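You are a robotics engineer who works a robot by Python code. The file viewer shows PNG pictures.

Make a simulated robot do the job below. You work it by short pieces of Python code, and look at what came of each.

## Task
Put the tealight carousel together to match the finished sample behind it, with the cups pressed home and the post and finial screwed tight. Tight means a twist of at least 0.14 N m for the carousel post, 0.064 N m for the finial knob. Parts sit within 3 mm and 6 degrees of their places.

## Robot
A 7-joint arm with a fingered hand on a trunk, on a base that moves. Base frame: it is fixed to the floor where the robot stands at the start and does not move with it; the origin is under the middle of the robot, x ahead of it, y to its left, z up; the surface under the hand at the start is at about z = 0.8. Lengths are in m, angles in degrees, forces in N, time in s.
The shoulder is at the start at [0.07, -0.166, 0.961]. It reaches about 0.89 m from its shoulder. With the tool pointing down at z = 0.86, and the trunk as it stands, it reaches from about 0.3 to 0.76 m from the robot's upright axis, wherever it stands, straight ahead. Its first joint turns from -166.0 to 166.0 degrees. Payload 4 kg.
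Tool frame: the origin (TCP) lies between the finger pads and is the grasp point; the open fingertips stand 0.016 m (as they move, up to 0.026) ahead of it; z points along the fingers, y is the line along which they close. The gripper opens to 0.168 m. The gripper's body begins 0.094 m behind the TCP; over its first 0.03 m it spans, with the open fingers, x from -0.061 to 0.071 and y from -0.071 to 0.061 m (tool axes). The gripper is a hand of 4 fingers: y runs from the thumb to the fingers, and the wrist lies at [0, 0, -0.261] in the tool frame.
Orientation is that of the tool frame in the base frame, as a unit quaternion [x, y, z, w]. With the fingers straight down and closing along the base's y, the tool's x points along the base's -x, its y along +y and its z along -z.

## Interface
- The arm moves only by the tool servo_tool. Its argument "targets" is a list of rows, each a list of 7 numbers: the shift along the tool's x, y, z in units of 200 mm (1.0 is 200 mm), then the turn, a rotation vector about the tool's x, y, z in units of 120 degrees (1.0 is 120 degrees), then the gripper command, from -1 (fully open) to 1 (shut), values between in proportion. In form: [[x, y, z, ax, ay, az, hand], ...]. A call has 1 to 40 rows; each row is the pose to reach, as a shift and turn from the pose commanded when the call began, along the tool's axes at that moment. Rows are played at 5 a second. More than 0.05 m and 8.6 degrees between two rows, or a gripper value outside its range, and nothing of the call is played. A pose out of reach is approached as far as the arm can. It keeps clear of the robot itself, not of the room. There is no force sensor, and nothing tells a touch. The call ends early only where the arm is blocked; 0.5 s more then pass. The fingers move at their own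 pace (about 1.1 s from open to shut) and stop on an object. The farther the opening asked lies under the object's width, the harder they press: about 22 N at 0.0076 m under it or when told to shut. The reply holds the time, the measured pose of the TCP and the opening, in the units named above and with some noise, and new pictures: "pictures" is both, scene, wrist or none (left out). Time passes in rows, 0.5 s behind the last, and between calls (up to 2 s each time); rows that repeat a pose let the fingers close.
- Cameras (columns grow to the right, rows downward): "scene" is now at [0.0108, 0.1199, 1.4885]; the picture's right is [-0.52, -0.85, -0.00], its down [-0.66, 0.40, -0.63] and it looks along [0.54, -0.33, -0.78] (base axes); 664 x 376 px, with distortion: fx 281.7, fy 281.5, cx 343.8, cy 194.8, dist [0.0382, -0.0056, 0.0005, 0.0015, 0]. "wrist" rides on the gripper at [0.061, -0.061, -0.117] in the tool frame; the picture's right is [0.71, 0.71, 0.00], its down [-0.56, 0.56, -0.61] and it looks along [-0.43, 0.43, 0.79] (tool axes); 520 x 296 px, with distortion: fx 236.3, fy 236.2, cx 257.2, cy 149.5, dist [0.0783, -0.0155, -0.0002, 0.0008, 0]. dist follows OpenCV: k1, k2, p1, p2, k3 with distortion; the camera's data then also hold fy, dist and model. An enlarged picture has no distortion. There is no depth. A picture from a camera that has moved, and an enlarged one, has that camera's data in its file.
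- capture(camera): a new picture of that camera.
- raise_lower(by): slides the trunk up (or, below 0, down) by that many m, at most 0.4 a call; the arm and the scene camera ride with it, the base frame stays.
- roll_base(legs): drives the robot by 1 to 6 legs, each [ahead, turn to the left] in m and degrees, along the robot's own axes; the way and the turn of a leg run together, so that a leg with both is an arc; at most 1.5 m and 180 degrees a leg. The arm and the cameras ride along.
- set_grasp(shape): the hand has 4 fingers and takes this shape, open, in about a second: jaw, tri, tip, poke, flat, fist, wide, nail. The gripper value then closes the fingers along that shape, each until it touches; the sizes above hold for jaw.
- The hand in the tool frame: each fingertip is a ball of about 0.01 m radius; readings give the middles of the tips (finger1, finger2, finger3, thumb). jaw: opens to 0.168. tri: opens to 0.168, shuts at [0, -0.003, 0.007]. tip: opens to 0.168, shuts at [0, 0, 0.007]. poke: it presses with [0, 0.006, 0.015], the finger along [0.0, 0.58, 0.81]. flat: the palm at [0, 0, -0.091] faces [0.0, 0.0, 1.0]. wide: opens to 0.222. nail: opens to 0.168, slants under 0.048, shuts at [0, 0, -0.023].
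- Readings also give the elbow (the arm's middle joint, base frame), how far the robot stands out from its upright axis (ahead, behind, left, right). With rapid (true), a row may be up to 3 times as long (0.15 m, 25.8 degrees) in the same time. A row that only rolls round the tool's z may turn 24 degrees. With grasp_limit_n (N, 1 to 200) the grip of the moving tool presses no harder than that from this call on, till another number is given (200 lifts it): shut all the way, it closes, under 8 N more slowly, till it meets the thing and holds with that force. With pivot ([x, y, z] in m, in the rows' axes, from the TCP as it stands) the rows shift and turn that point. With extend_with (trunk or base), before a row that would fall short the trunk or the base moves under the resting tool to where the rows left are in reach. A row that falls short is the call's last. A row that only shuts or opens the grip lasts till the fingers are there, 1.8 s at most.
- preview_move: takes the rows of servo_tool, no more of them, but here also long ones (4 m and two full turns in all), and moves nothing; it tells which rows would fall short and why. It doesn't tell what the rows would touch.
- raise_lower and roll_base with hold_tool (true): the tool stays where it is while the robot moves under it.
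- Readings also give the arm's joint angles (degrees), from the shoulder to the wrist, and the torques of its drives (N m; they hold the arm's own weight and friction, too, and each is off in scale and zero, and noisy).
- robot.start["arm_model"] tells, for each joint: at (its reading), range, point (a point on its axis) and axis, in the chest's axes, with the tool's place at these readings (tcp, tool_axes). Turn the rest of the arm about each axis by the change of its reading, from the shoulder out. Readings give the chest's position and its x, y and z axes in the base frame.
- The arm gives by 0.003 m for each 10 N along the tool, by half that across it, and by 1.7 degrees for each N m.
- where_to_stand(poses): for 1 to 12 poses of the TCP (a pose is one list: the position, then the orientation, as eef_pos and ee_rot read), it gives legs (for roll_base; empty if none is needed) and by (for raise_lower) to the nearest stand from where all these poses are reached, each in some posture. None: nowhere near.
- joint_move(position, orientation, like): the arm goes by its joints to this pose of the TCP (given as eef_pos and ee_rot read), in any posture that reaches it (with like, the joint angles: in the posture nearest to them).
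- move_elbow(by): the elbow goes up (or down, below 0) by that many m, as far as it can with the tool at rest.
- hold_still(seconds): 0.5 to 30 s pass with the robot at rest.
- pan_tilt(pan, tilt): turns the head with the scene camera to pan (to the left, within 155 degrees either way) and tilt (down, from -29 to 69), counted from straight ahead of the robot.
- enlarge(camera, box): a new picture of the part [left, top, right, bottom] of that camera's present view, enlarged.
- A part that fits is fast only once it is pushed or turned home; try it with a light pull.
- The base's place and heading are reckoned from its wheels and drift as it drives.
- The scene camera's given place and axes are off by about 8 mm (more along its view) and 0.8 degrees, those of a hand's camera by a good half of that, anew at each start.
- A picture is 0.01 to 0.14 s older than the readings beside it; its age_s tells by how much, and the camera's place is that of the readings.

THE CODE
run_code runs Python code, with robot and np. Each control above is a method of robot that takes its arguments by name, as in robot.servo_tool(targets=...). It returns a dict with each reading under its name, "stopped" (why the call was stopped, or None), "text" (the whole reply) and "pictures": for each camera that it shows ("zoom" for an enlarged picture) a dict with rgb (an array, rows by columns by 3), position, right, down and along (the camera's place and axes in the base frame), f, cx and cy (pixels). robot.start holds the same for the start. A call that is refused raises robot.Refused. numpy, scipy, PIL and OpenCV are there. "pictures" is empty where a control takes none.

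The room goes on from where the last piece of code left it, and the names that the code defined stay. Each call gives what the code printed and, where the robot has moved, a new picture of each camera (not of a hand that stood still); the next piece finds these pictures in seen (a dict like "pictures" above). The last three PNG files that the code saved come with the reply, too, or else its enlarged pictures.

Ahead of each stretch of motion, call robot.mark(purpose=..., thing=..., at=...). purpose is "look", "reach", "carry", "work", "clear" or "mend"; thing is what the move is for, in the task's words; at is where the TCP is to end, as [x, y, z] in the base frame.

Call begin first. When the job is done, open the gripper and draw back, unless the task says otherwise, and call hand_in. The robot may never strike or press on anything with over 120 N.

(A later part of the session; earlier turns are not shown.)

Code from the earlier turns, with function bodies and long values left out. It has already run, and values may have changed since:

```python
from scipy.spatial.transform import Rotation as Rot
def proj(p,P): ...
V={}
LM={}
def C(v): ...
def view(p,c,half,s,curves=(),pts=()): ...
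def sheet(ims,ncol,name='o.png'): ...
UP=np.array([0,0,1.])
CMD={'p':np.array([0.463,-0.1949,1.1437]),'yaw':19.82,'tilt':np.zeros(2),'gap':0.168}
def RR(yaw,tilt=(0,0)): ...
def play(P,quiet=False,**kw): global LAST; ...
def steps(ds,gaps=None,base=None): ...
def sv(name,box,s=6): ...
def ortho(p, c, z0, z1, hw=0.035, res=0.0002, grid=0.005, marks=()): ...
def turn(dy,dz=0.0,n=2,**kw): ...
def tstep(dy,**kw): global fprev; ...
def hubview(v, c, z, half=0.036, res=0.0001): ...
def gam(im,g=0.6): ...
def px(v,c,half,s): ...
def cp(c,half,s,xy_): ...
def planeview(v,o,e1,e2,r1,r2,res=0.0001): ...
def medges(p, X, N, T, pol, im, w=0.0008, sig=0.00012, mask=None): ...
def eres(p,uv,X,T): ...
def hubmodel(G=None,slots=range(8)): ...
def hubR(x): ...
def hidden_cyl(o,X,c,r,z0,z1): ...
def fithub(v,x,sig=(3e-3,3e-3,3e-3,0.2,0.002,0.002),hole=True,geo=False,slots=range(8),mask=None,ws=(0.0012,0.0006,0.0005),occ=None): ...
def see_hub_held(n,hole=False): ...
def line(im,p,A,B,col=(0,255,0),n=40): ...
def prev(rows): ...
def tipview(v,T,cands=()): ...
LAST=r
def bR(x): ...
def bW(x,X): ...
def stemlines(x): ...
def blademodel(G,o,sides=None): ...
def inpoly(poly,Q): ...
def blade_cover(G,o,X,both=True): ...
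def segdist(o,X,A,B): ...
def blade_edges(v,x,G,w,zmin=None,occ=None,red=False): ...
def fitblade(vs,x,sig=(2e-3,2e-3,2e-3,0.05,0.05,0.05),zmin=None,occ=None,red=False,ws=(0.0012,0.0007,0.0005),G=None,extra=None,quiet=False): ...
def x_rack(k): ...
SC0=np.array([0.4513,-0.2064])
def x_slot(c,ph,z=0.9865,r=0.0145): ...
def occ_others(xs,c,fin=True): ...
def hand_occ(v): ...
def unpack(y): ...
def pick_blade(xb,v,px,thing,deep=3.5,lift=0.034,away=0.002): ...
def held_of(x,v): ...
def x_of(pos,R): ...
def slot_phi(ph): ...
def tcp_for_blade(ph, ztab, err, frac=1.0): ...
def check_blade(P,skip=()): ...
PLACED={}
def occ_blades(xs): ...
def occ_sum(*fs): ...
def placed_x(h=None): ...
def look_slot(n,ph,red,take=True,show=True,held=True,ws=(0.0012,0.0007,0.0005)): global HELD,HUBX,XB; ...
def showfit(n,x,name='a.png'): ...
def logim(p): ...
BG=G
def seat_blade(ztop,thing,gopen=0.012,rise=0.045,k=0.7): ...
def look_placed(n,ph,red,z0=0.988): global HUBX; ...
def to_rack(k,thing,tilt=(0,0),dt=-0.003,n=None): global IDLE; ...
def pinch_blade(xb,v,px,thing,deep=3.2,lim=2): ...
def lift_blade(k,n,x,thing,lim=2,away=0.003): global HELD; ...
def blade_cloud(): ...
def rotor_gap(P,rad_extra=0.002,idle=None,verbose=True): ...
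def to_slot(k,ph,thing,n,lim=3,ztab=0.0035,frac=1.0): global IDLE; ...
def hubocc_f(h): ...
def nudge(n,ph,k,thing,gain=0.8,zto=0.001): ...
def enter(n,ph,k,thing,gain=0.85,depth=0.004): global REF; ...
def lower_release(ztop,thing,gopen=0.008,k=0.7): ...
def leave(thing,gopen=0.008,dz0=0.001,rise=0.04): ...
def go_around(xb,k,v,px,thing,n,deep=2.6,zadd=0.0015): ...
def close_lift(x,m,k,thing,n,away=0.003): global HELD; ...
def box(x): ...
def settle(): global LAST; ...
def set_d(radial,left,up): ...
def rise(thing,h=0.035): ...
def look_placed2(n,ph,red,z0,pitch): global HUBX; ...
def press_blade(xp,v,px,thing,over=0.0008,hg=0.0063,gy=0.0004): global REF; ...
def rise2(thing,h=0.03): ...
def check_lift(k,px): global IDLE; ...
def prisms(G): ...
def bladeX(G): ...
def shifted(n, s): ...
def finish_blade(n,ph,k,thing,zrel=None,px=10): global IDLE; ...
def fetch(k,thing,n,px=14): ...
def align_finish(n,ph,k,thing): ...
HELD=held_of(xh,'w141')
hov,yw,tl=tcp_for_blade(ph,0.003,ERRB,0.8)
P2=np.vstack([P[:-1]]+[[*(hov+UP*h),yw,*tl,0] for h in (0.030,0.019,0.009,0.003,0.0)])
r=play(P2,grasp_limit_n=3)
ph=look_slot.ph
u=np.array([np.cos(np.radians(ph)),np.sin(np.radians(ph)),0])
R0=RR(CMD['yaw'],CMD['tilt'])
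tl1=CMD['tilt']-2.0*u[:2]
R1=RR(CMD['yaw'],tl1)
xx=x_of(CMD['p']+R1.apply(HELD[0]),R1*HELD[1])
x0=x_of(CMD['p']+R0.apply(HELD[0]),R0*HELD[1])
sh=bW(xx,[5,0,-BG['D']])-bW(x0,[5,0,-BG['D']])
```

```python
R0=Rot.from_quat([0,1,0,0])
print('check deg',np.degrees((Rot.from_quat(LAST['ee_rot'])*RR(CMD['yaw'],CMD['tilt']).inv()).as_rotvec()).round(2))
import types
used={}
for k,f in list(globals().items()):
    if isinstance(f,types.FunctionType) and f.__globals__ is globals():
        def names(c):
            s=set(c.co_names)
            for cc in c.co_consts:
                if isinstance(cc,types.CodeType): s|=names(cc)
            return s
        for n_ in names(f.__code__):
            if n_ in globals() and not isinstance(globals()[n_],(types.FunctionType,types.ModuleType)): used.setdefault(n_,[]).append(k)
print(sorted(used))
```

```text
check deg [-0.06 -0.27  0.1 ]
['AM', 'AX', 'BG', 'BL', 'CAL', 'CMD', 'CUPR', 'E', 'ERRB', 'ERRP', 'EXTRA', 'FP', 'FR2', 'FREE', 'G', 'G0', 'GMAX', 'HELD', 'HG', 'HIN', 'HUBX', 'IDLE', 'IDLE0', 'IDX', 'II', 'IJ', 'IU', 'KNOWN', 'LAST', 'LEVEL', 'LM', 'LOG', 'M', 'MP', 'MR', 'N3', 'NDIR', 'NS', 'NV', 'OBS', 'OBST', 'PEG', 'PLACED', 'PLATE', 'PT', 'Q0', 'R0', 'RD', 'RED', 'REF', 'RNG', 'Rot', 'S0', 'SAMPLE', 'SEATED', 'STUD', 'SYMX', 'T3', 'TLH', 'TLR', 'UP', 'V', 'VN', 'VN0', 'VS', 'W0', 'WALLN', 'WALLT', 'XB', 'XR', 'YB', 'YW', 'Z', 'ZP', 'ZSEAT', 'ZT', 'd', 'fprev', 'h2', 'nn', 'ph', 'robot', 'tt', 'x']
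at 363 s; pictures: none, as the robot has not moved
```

```python
Ra=RR(CMD['yaw'],CMD['tilt']); tl1=CMD['tilt']-2.0*u[:2]; Rb=RR(CMD['yaw'],tl1)
xx=x_of(CMD['p']+Rb.apply(HELD[0]),Rb*HELD[1]); x0=x_of(CMD['p']+Ra.apply(HELD[0]),Ra*HELD[1]); print(np.degrees(x0[3:]),np.degrees(xx[3:]))
sh=bW(xx,[5,0,-BG['D']])-bW(x0,[5,0,-BG['D']]); print('tab shift from the tilt',sh*1e3,'needed',look_slot.d*1e3)
assert np.linalg.norm(sh)<0.002
mv=look_slot.d*[0.85,0.85,1]+UP*0.002-sh; print(mv*1e3)
Pn=steps([mv*0.6,mv]); Pn[0,4:6]=CMD['tilt']+(tl1-CMD['tilt'])*0.6; Pn[1,4:6]=tl1
rotor_gap(Pn)
robot.mark(purpose='carry',thing='red blade',at=[float(v) for v in Pn[-1][:3]])
play(Pn); d=look_slot(144,47,True,show=False); showfit(144,XB)
```

```text
[46.9456  0.6867  2.4942] [46.8983  0.6911  0.4942]
tab shift from the tilt [ 0.9637 -0.9038 -0.0804] needed [ 0.492   1.6795 -3.4398]
[-0.5456  2.3314 -1.3593]
hand to fitted blades (0.0123, 1, array([ 0.113,  0.   , -0.003])) held blade to them (0.0086, 0)
t 363.3 rows 2 cmd [0.5465 0.0614 1.0156] 46.8 err mm [ 0.3 -1.5 -0.1] deg [ 0.05 -0.23  0.1 ] gap 0.0 stopped None
  q [52.1, -56.7, -6.8, 121.5, 2.2, 63.2, -114.4] tau [-0.39, -0.24, -5.71, -9.18, 0.16, -0.05, 0.07] chest z 1.0987
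  tips [[0.111, -0.0008, -0.003], [0.0004, 0.0093, 0.0072], [-0.112, 0.0001, -0.003], [-0.0006, -0.0075, 0.0078]]
hub [0.5264 0.0413 0.9764] ang 1.78 tilt [-0.08  0.08] inl 42 of 43 slotpts 2 rms mm 0.015
resect s144 [ 0.25 -0.3  -0.76] [0.   0.01 0.  ] inl 220 of 251 [79, 36, 33, 54, 49]
hub [0.5256 0.0406 0.9754] ang 2.17 tilt [-0.02  0.13] inl 27 of 28 slotpts 0 rms mm 0.033
blade [0.5361 0.0506 1.0109] yaw,pitch,roll [47.07  0.93 -1.64] n [66] inl 64 med 0.33 sd mm [0.05 0.12 0.25]
blade [0.536  0.0508 1.0105] yaw,pitch,roll [46.99  0.71 -1.65] n [64, 57] inl 120 med 0.35 sd mm [0.04 0.05 0.07]
wrist tab off slot: radial -0.57 left -1.70 up 0.95 yaw 0.29 pitch 0.93 roll -1.64
both tab off slot: radial -0.37 left -1.55 up 0.56 yaw 0.21 pitch 0.71 roll -1.65
slot 46.78 in tool [13.43  1.45  3.45] cmderr [-0.5 -1.9 -1.2]
at 363 s; pictures: scene, wrist, a.png, b.png
```

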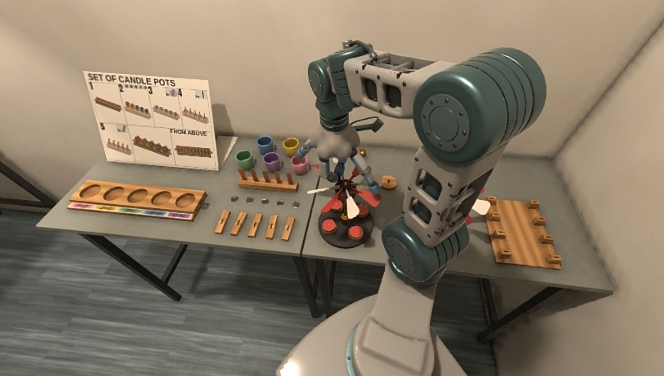

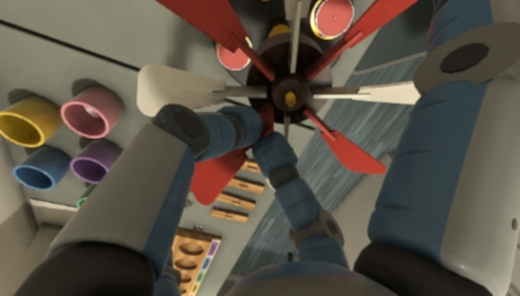

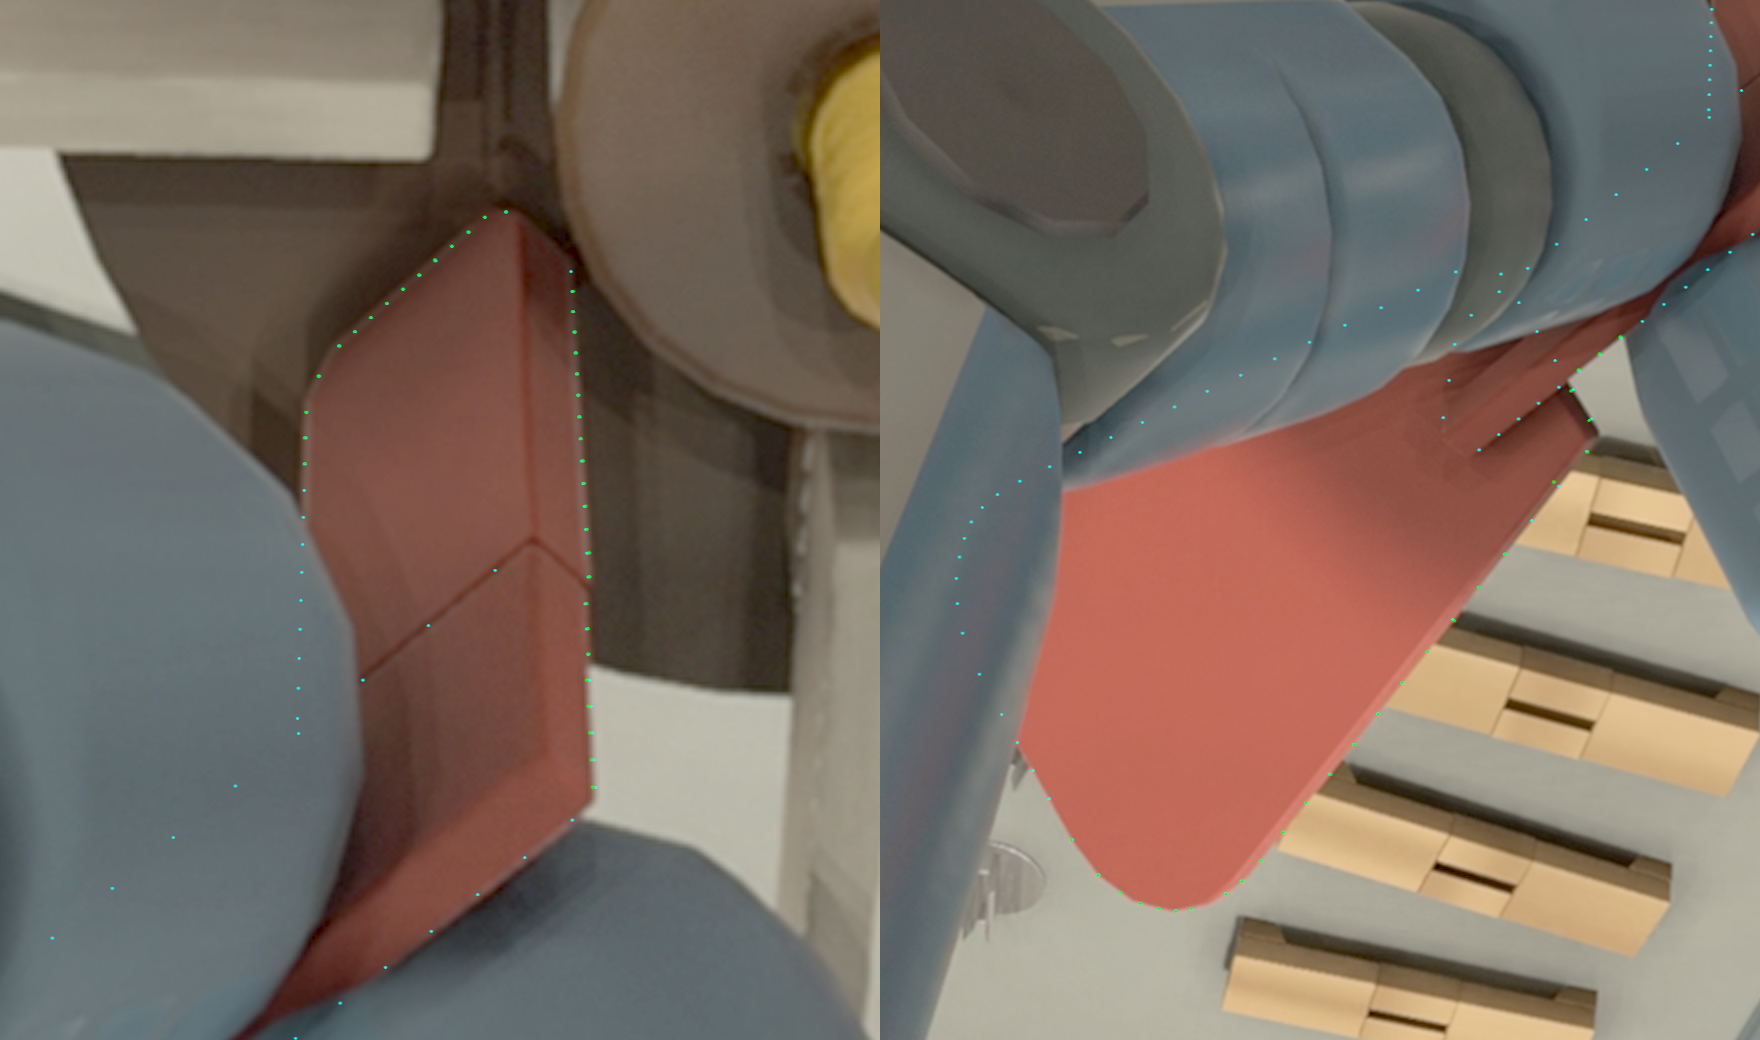

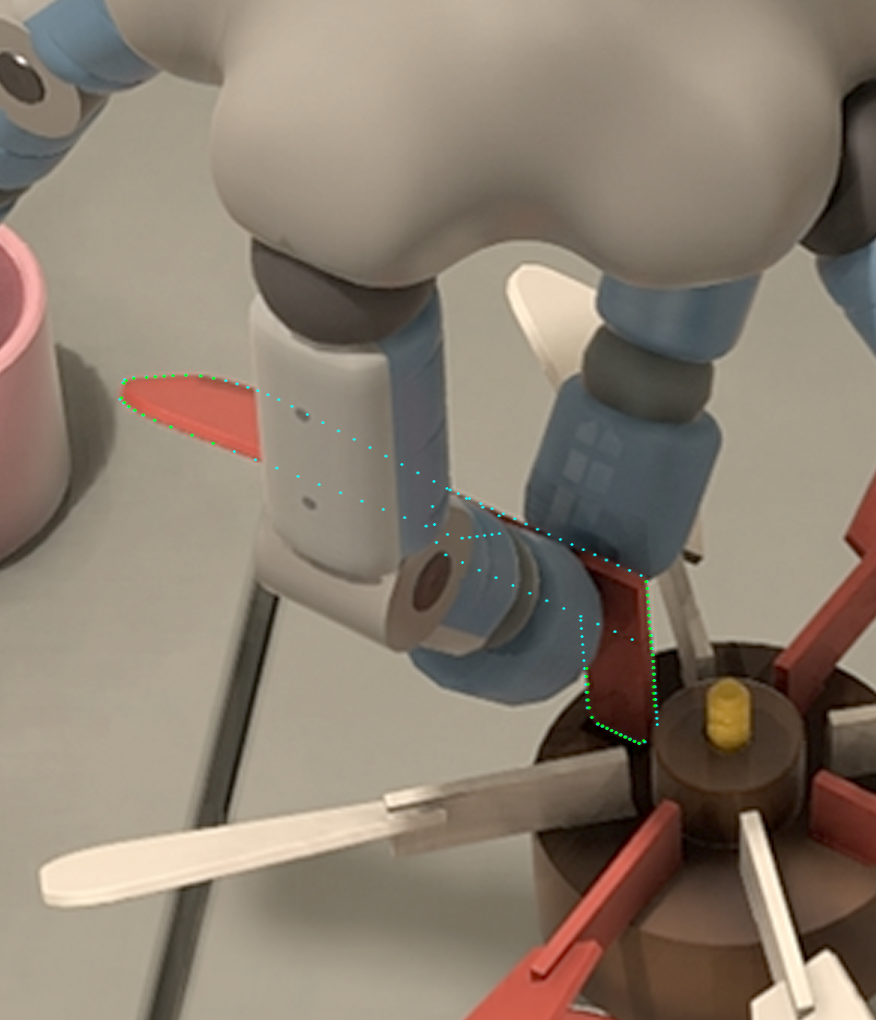

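```python
d=nudge(145,47,'a4','red blade',gain=0.85,zto=0.0018)
```

```text
t 363.9 rows 2 cmd [0.5458 0.0626 1.0168] 46.8 err mm [-1.1 -0.5  1.1] deg [ 0.05 -0.23  0.1 ] gap 0.0 stopped None
  q [51.8, -56.8, -7.1, 121.2, 2.3, 63.7, -114.2] tau [-0.18, -0.06, -5.62, -9.22, 0.01, -0.06, 0.05] chest z 1.0987
  tips [[0.111, -0.0008, -0.003], [0.0004, 0.0093, 0.0072], [-0.112, 0.0001, -0.003], [-0.0006, -0.0075, 0.0078]]
hub [0.5261 0.0415 0.9767] ang 2.71 tilt [-0.13  0.07] inl 42 of 42 slotpts 1 rms mm 0.016
resect s145 [ 0.26 -0.27 -0.69] [-0.    0.01  0.  ] inl 223 of 249 [80, 37, 32, 53, 47]
hub [0.5256 0.0406 0.9754] ang 2.34 tilt [-0.07  0.16] inl 29 of 29 slotpts 0 rms mm 0.041
blade [0.5351 0.052  1.0136] yaw,pitch,roll [47.21  0.98 -1.65] n [67] inl 64 med 0.35 sd mm [0.05 0.12 0.24]
blade [0.535  0.0523 1.0129] yaw,pitch,roll [47.04  0.63 -1.72] n [67, 59] inl 123 med 0.42 sd mm [0.04 0.05 0.07]
wrist tab off slot: radial -0.19 left -0.33 up 3.61 yaw -0.50 pitch 0.98 roll -1.65
both tab off slot: radial 0.16 left -0.09 up 3.02 yaw -0.68 pitch 0.63 roll -1.72
slot 47.71 in tool [13.45  1.44  3.52] cmderr [-0.7 -1.4  0.1]
at 364 s; pictures: scene, wrist, a.png, b.png
```

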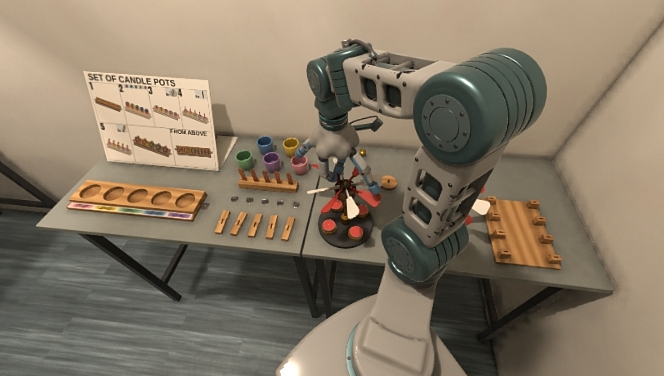

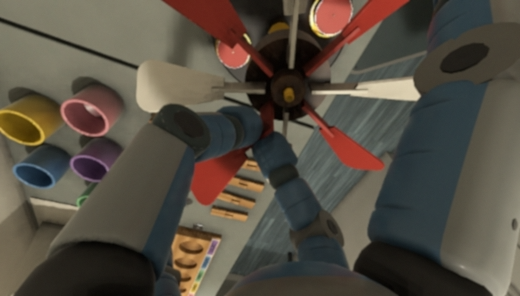

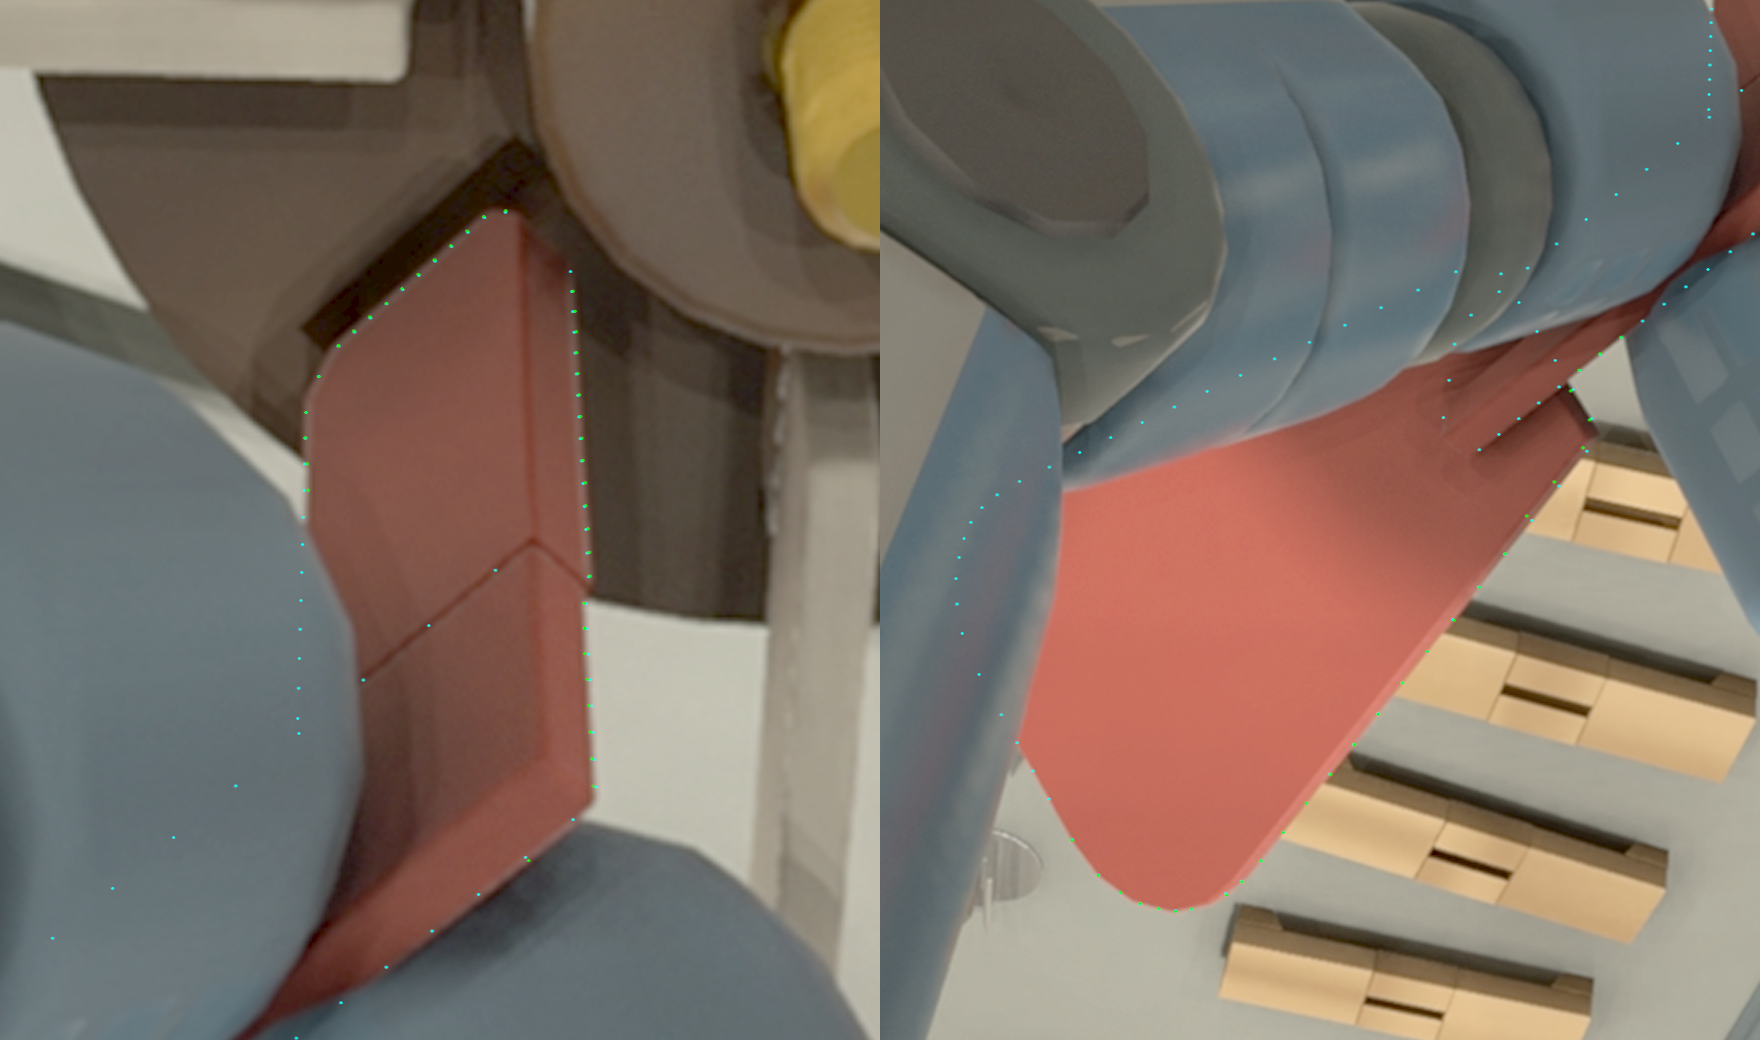

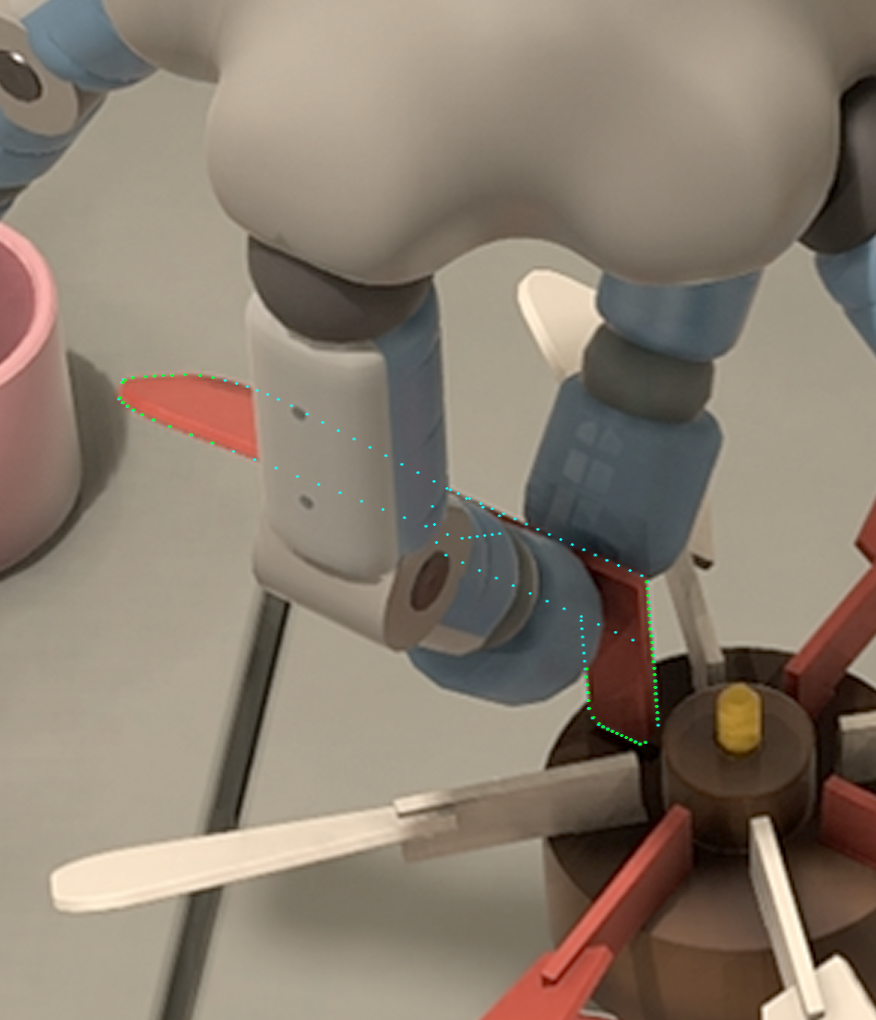

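```python
xp=finish_blade(146,47,'a4','red blade')
```

```text
t 364.7 rows 3 cmd [0.5456 0.0625 1.0098] 46.8 err mm [-1.  -0.7 -1.6] deg [ 0.05 -0.23  0.1 ] gap 0.0 stopped None
  q [51.9, -56.9, -6.5, 122.2, 2.2, 62.2, -114.0] tau [0.15, -0.01, -5.63, -9.26, -0.06, -0.09, 0.05] chest z 1.0987
  tips [[0.111, -0.0008, -0.003], [0.0004, 0.0093, 0.0072], [-0.112, 0.0001, -0.003], [-0.0006, -0.0075, 0.0078]]
force [-0.1  0.4 -0.2]
hub [0.5256 0.041  0.9757] ang 2.69 tilt [-0.09  0.06] inl 39 of 41 slotpts 0 rms mm 0.012
resect s146 [ 0.21 -0.26 -0.69] [-0.    0.01  0.  ] inl 222 of 251 [80, 37, 32, 54, 48]
hub [0.5256 0.0405 0.9754] ang 2.69 tilt [-0.11  0.18] inl 27 of 28 slotpts 0 rms mm 0.036
blade [0.5352 0.0523 1.0059] yaw,pitch,roll [47.04  1.11 -1.66] n [49] inl 47 med 0.35 sd mm [0.07 0.39 0.63]
blade [0.5352 0.0526 1.0055] yaw,pitch,roll [46.96  0.98 -1.55] n [50, 33] inl 81 med 0.38 sd mm [0.05 0.06 0.17]
wrist tab off slot: radial 0.02 left -0.24 up -4.10 yaw -0.65 pitch 1.11 roll -1.66
both tab off slot: radial 0.28 left 0.03 up -4.48 yaw -0.73 pitch 0.98 roll -1.55
slot 47.69 in tool [13.39  1.47  3.41] cmderr [-0.4 -1.2 -0.5]
depth mm 4.5 slip in the pinch mm -0.11
release at 0.9978
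hand to fitted blades (0.0009, 0, array([0.   , 0.013, 0.006])) held blade to them (9, 0)
t 366.4 rows 4 cmd [0.5455 0.0624 1.0021] 46.8 err mm [-1.6 -1.   0.3] deg [ 0.05 -0.23  0.1 ] gap 0.0068 stopped None
  q [52.0, -57.0, -6.1, 123.4, 2.1, 60.7, -113.9] tau [-0.25, 0.03, -5.71, -9.17, 0.03, -0.02, 0.03] chest z 1.0987
  tips [[0.1205, -0.0004, -0.0107], [0.0009, 0.0138, 0.0074], [-0.1218, 0.0001, -0.0109], [0.0001, -0.0126, 0.0072]]
resect s147 [ 0.25 -0.28 -0.67] [-0.    0.01  0.  ] inl 221 of 249 [79, 37, 32, 53, 48]
hub [0.5256 0.0412 0.9758] ang 2.7 tilt [-0.04  0.13] inl 36 of 36 slotpts 0 rms mm 0.015
hub [0.5257 0.0406 0.9754] ang 2.77 tilt [0.1  0.06] inl 27 of 27 slotpts 0 rms mm 0.018
inliers 81 stem top over hub top mm 19.5 r 15.72 yaw off -0.69 pitch,roll [ 2.69 -1.7 ] in tool [11.89  1.02  6.9 ]
up [-1.7 -0.9  5.7] down [-2.2 -2.1 -2.6]
t 368.9 rows 7 cmd [0.5433 0.0602 0.9995] 46.8 err mm [-1.2 -1.6  0.6] deg [ 0.05 -0.23  0.1 ] gap 0.0 stopped None
  q [52.2, -57.1, -6.4, 124.1, 2.0, 60.2, -114.0] tau [0.1, 0.01, -5.02, -8.09, 0.0, 0.0, 0.01] chest z 1.0988
  tips [[0.1179, -0.0004, -0.0067], [-0.0004, 0.0044, 0.0053], [-0.1167, -0.0002, -0.0071], [0.0004, -0.0063, 0.0062]]
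force [0.5 0.6 2.5]
resect s148 [ 0.2  -0.32 -0.63] [-0.    0.01 -0.  ] inl 225 of 253 [81, 37, 33, 55, 47]
hub [0.5258 0.0413 0.976 ] ang 2.65 tilt [-0.52  0.52] inl 31 of 31 slotpts 0 rms mm 0.018
hub [0.5259 0.0408 0.9754] ang 2.65 tilt [-0.02  0.39] inl 24 of 25 slotpts 0 rms mm 0.041
inliers 44 stem top over hub top mm 11.67 r 14.71 yaw off -0.7 pitch,roll [ 0.72 -0.  ] in tool [10.16  0.26 12.55]
at 369 s; pictures: scene, wrist, a.png, b.png
```

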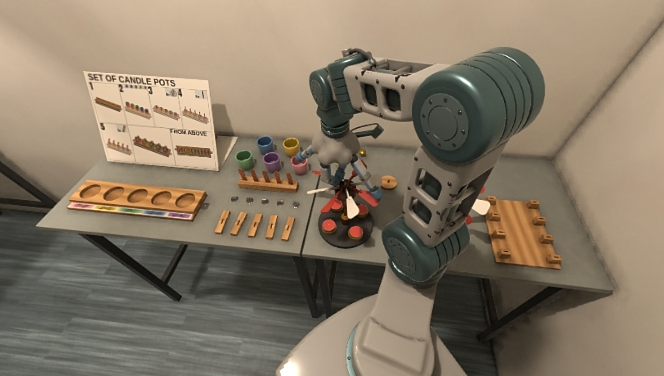

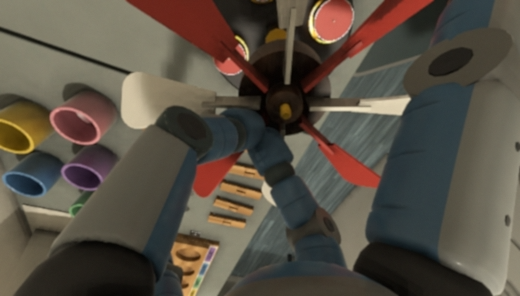

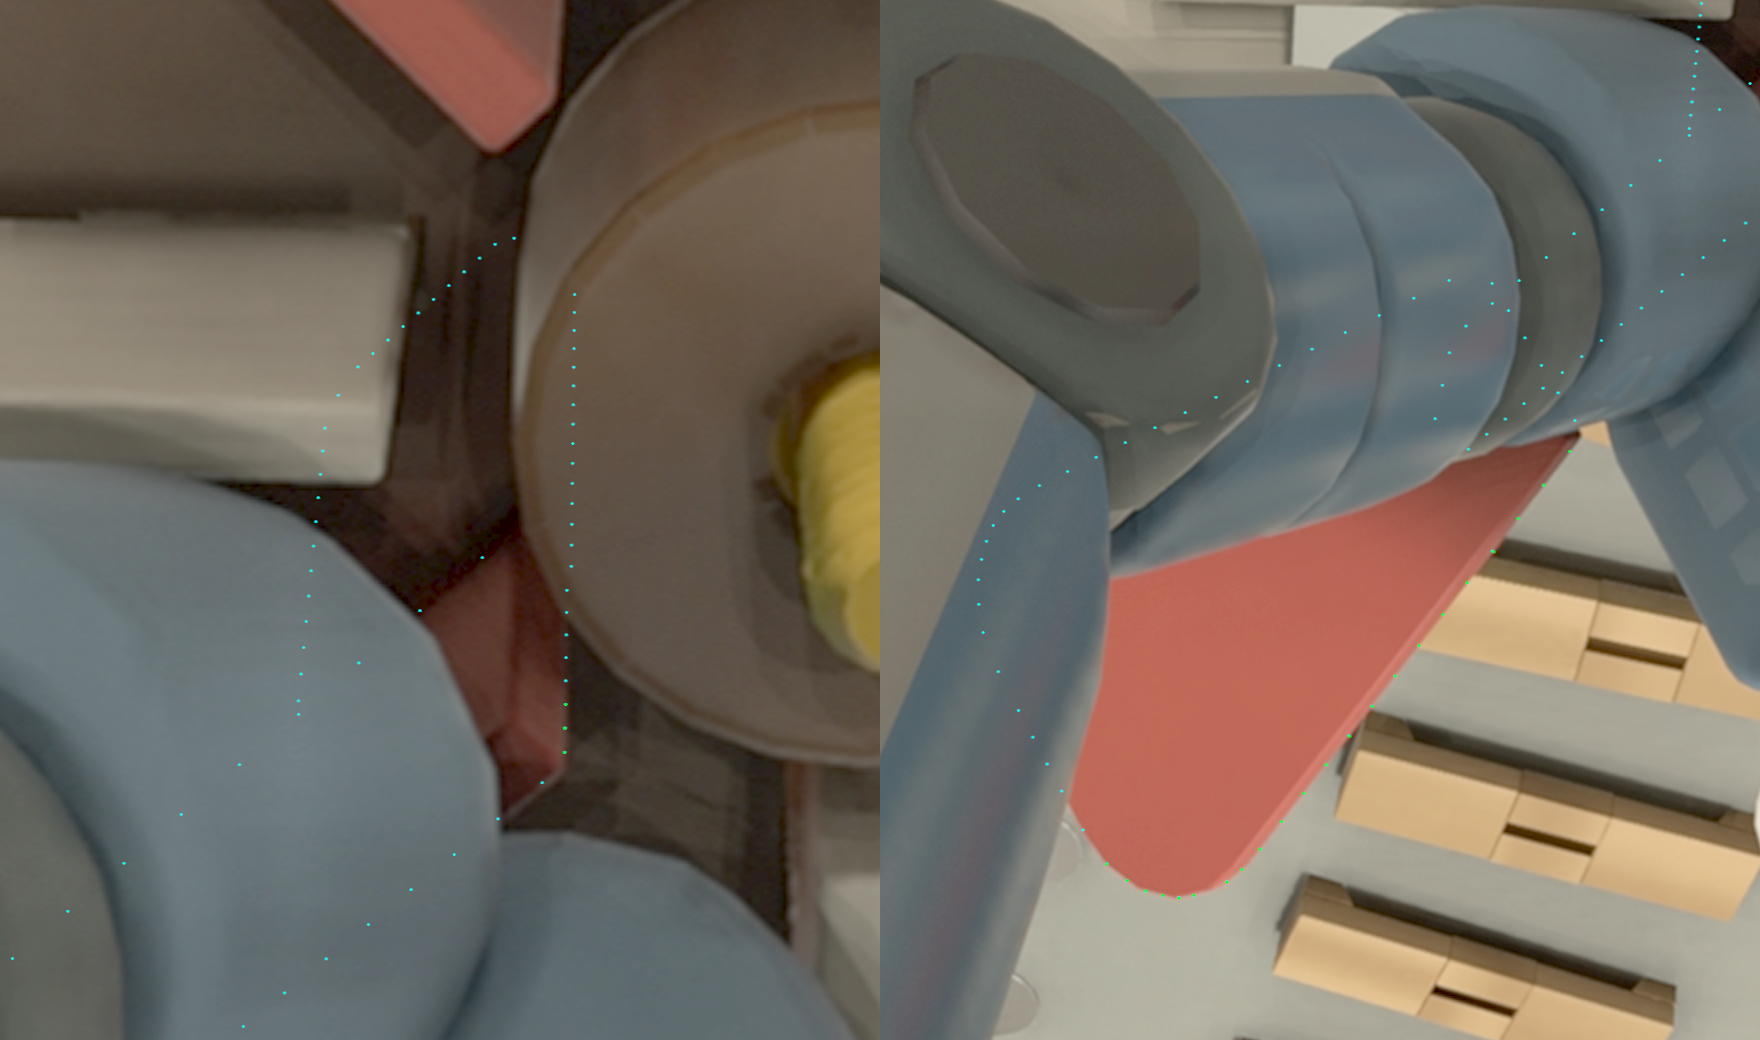

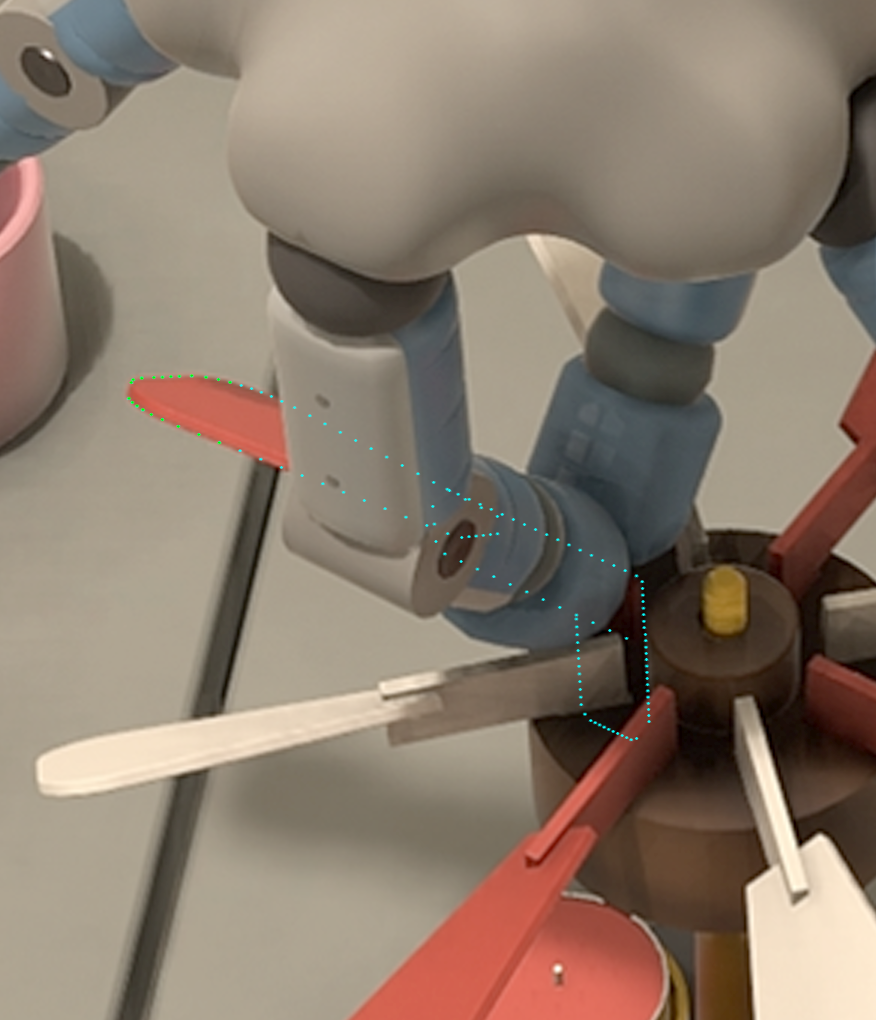

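```python
PLACED[48.5]=('a4',0.001); rise2('red blade',0.04); xp=look_placed2(149,47,True,0.9875,2); showfit(149,xp); print(CMD)
```

```text
resect s149 [ 0.24 -0.35 -0.72] [-0.  0.  0.] inl 223 of 251 [80, 37, 32, 54, 48]
hub [0.5255 0.0411 0.9762] ang 2.66 tilt [-0.26  0.09] inl 44 of 44 slotpts 0 rms mm 0.02
hub [0.5256 0.0405 0.9754] ang 2.63 tilt [-0.    0.15] inl 31 of 31 slotpts 0 rms mm 0.019
inliers 25 stem top over hub top mm 12.29 r 15.18 yaw off -0.64 pitch,roll [2.24 0.01] in tool [11.58  2.66 50.58]
{'p': array([0.5433, 0.0602, 1.0395]), 'yaw': 46.824490986467524, 'tilt': array([-0.073 , -2.0235]), 'gap': 0.022}
at 370 s; pictures: scene, wrist, a.png, b.png
```

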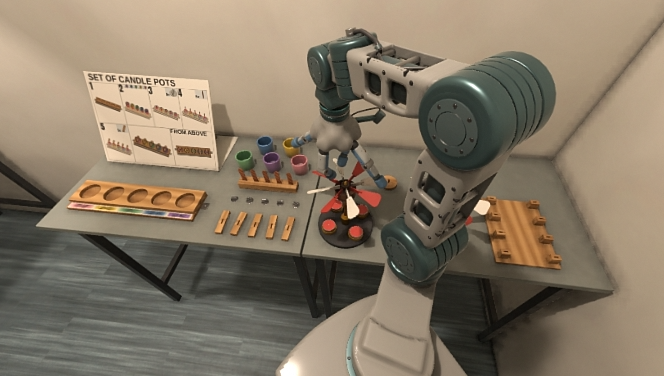

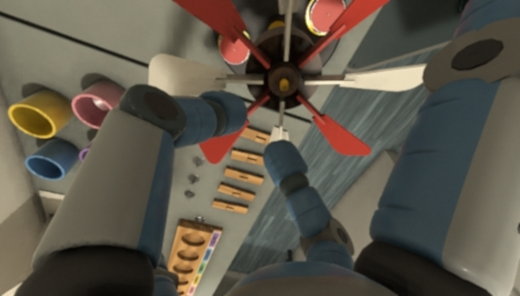

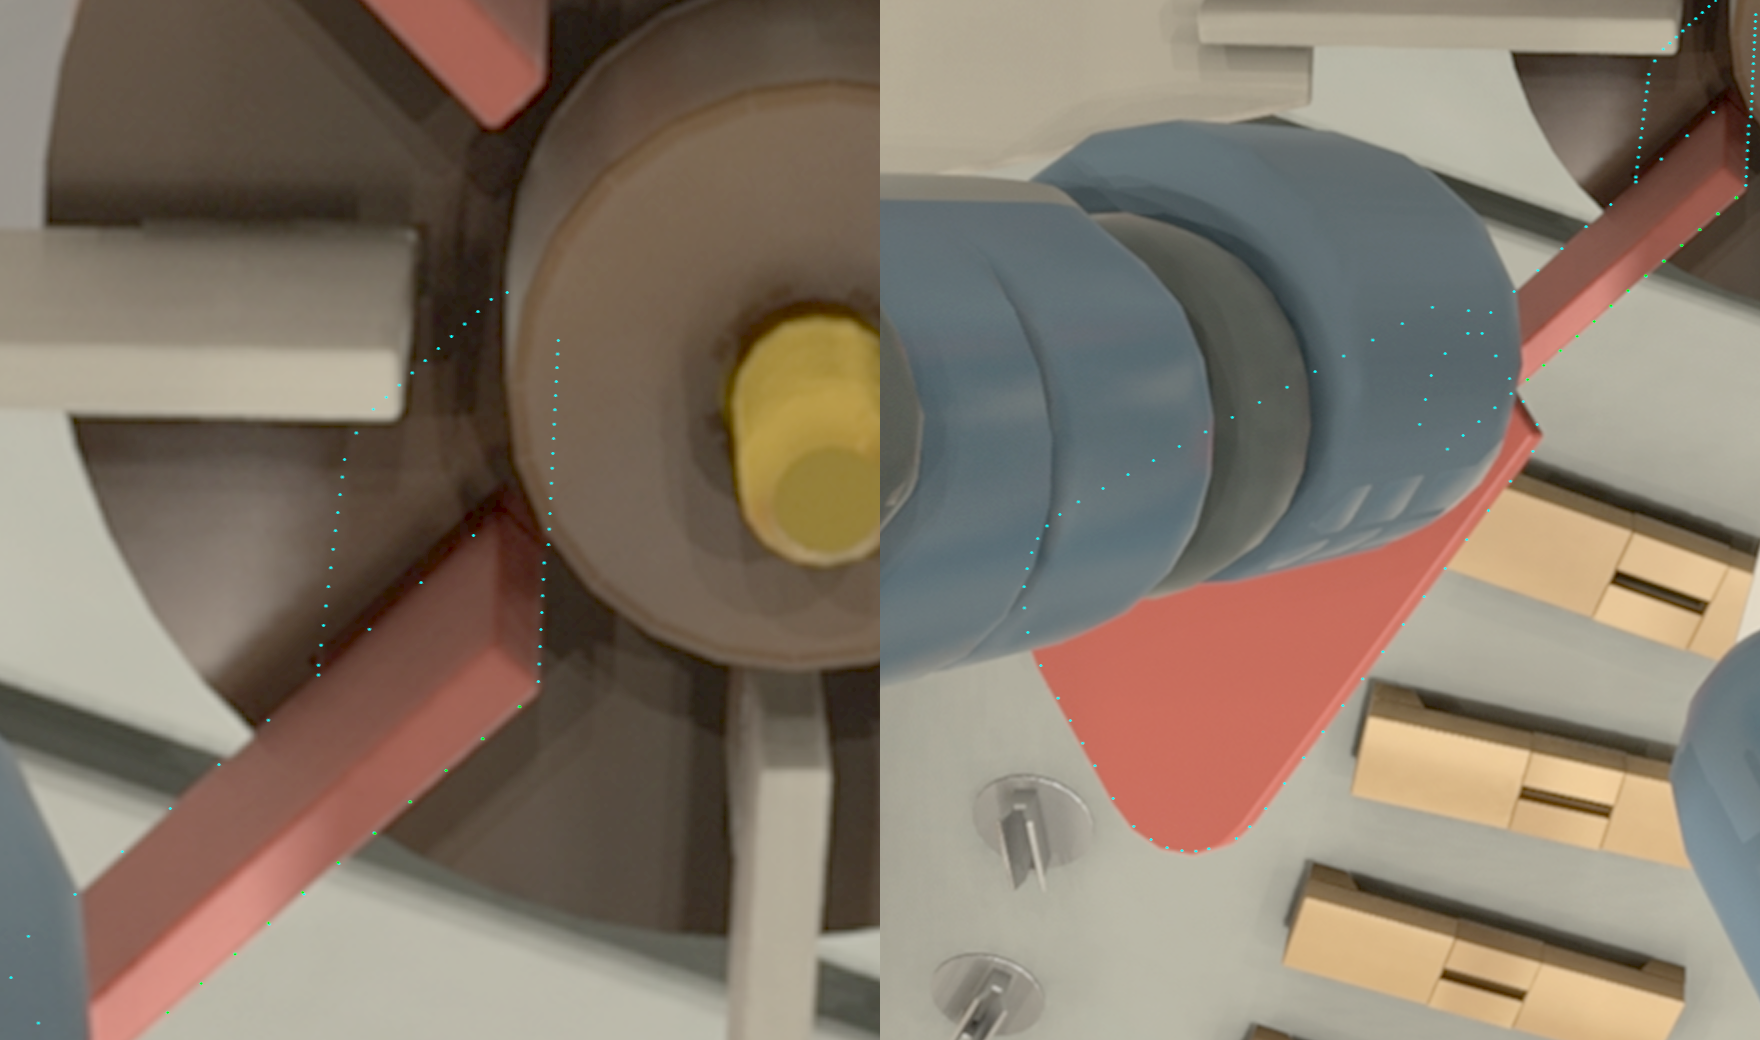

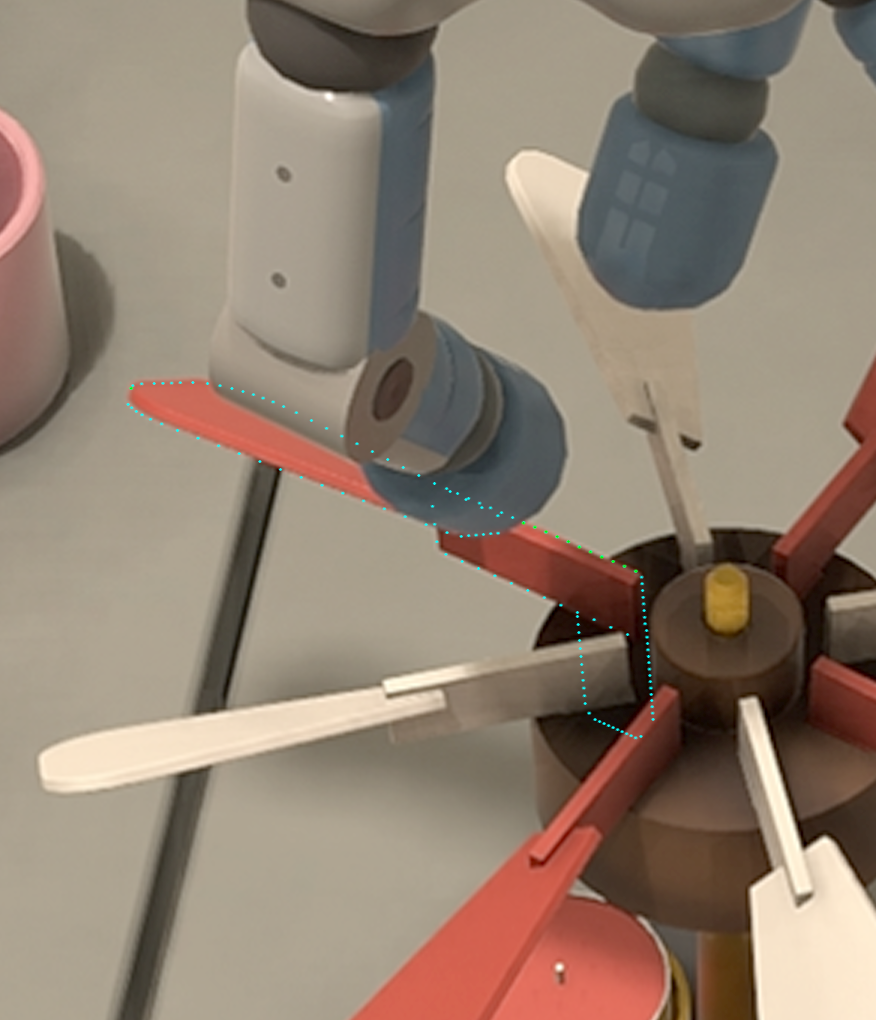

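```python
sv('s150',(350,140,376,166),6) if False else None
F0=np.array([*LM['fin'][:2],0.815])
for k in V:
    try:
        c=C(k); uv=proj(c,F0); h_,w_=c['rgb'].shape[:2]
        uv=np.ravel(uv)
        if 30<uv[0]<w_-30 and 30<uv[1]<h_-30 and (F0-c['position'])@c['along']>0 and k[0]=='w': print(k,uv.round(),(w_,h_),np.round(c['position']-F0,3),round(c['f']))
    except Exception as e: pass
```

```text
w0 [312. 957.] (958, 1105) [-0.591 -0.304  0.381] 953
w1 [176. 726.] (1117, 936) [-0.39  -0.191  0.443] 1187
w2 [1038.  201.] (1298, 879) [-0.061  0.106  0.228] 720
w36 [282. 572.] (794, 694) [0.036 0.148 0.143] 947
w37 [281. 661.] (794, 694) [0.037 0.145 0.117] 947
w38 [290. 584.] (794, 694) [0.034 0.147 0.138] 947
w42 [332. 122.] (795, 849) [-0.004  0.033  0.141] 949
w50 [ 53. 527.] (879, 909) [-0.18  -0.135  0.272] 952
w51 [ 65. 505.] (879, 909) [-0.182 -0.135  0.286] 952
w114 [187. 832.] (876, 1065) [-0.357  0.1    0.312] 1189
w115 [184. 829.] (876, 1065) [-0.356  0.101  0.313] 1189
w116 [181. 840.] (876, 1065) [-0.356  0.101  0.307] 1189
w117 [252. 899.] (1046, 1087) [-0.356  0.1    0.3  ] 1185
w118 [244. 909.] (1046, 1087) [-0.359  0.104  0.298] 1185
w119 [256. 855.] (1046, 1087) [-0.36   0.104  0.326] 1185
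w123 [800. 875.] (876, 1065) [-0.347  0.156  0.317] 1189
w124 [801. 877.] (876, 1065) [-0.346  0.155  0.315] 1189
w125 [807. 886.] (876, 1065) [-0.346  0.154  0.31 ] 1189
w126 [882. 950.] (1046, 1087) [-0.346  0.154  0.301] 1185
w127 [874. 959.] (1046, 1087) [-0.348  0.159  0.3  ] 1185
w128 [861. 905.] (1046, 1087) [-0.348  0.16   0.328] 1185
at 370 s; pictures: none, as the robot has not moved
```

```python
Fc=LM['fin'][:2]
ims=[gam(ortho(k,Fc,0.790,0.845,0.024,0.0001),0.7) for k in('w1','w36','w37')]+[gam(view('w42',[*Fc,0.815],(120,137),2),0.7)]
ims+=[gam(ortho(k,SC0[:2],0.975,1.03,0.024,0.0001),0.7) for k in('s1','w0','w1')]
sheet(ims,4,'a.png')
```

```text
at 370 s; pictures: a.png
```

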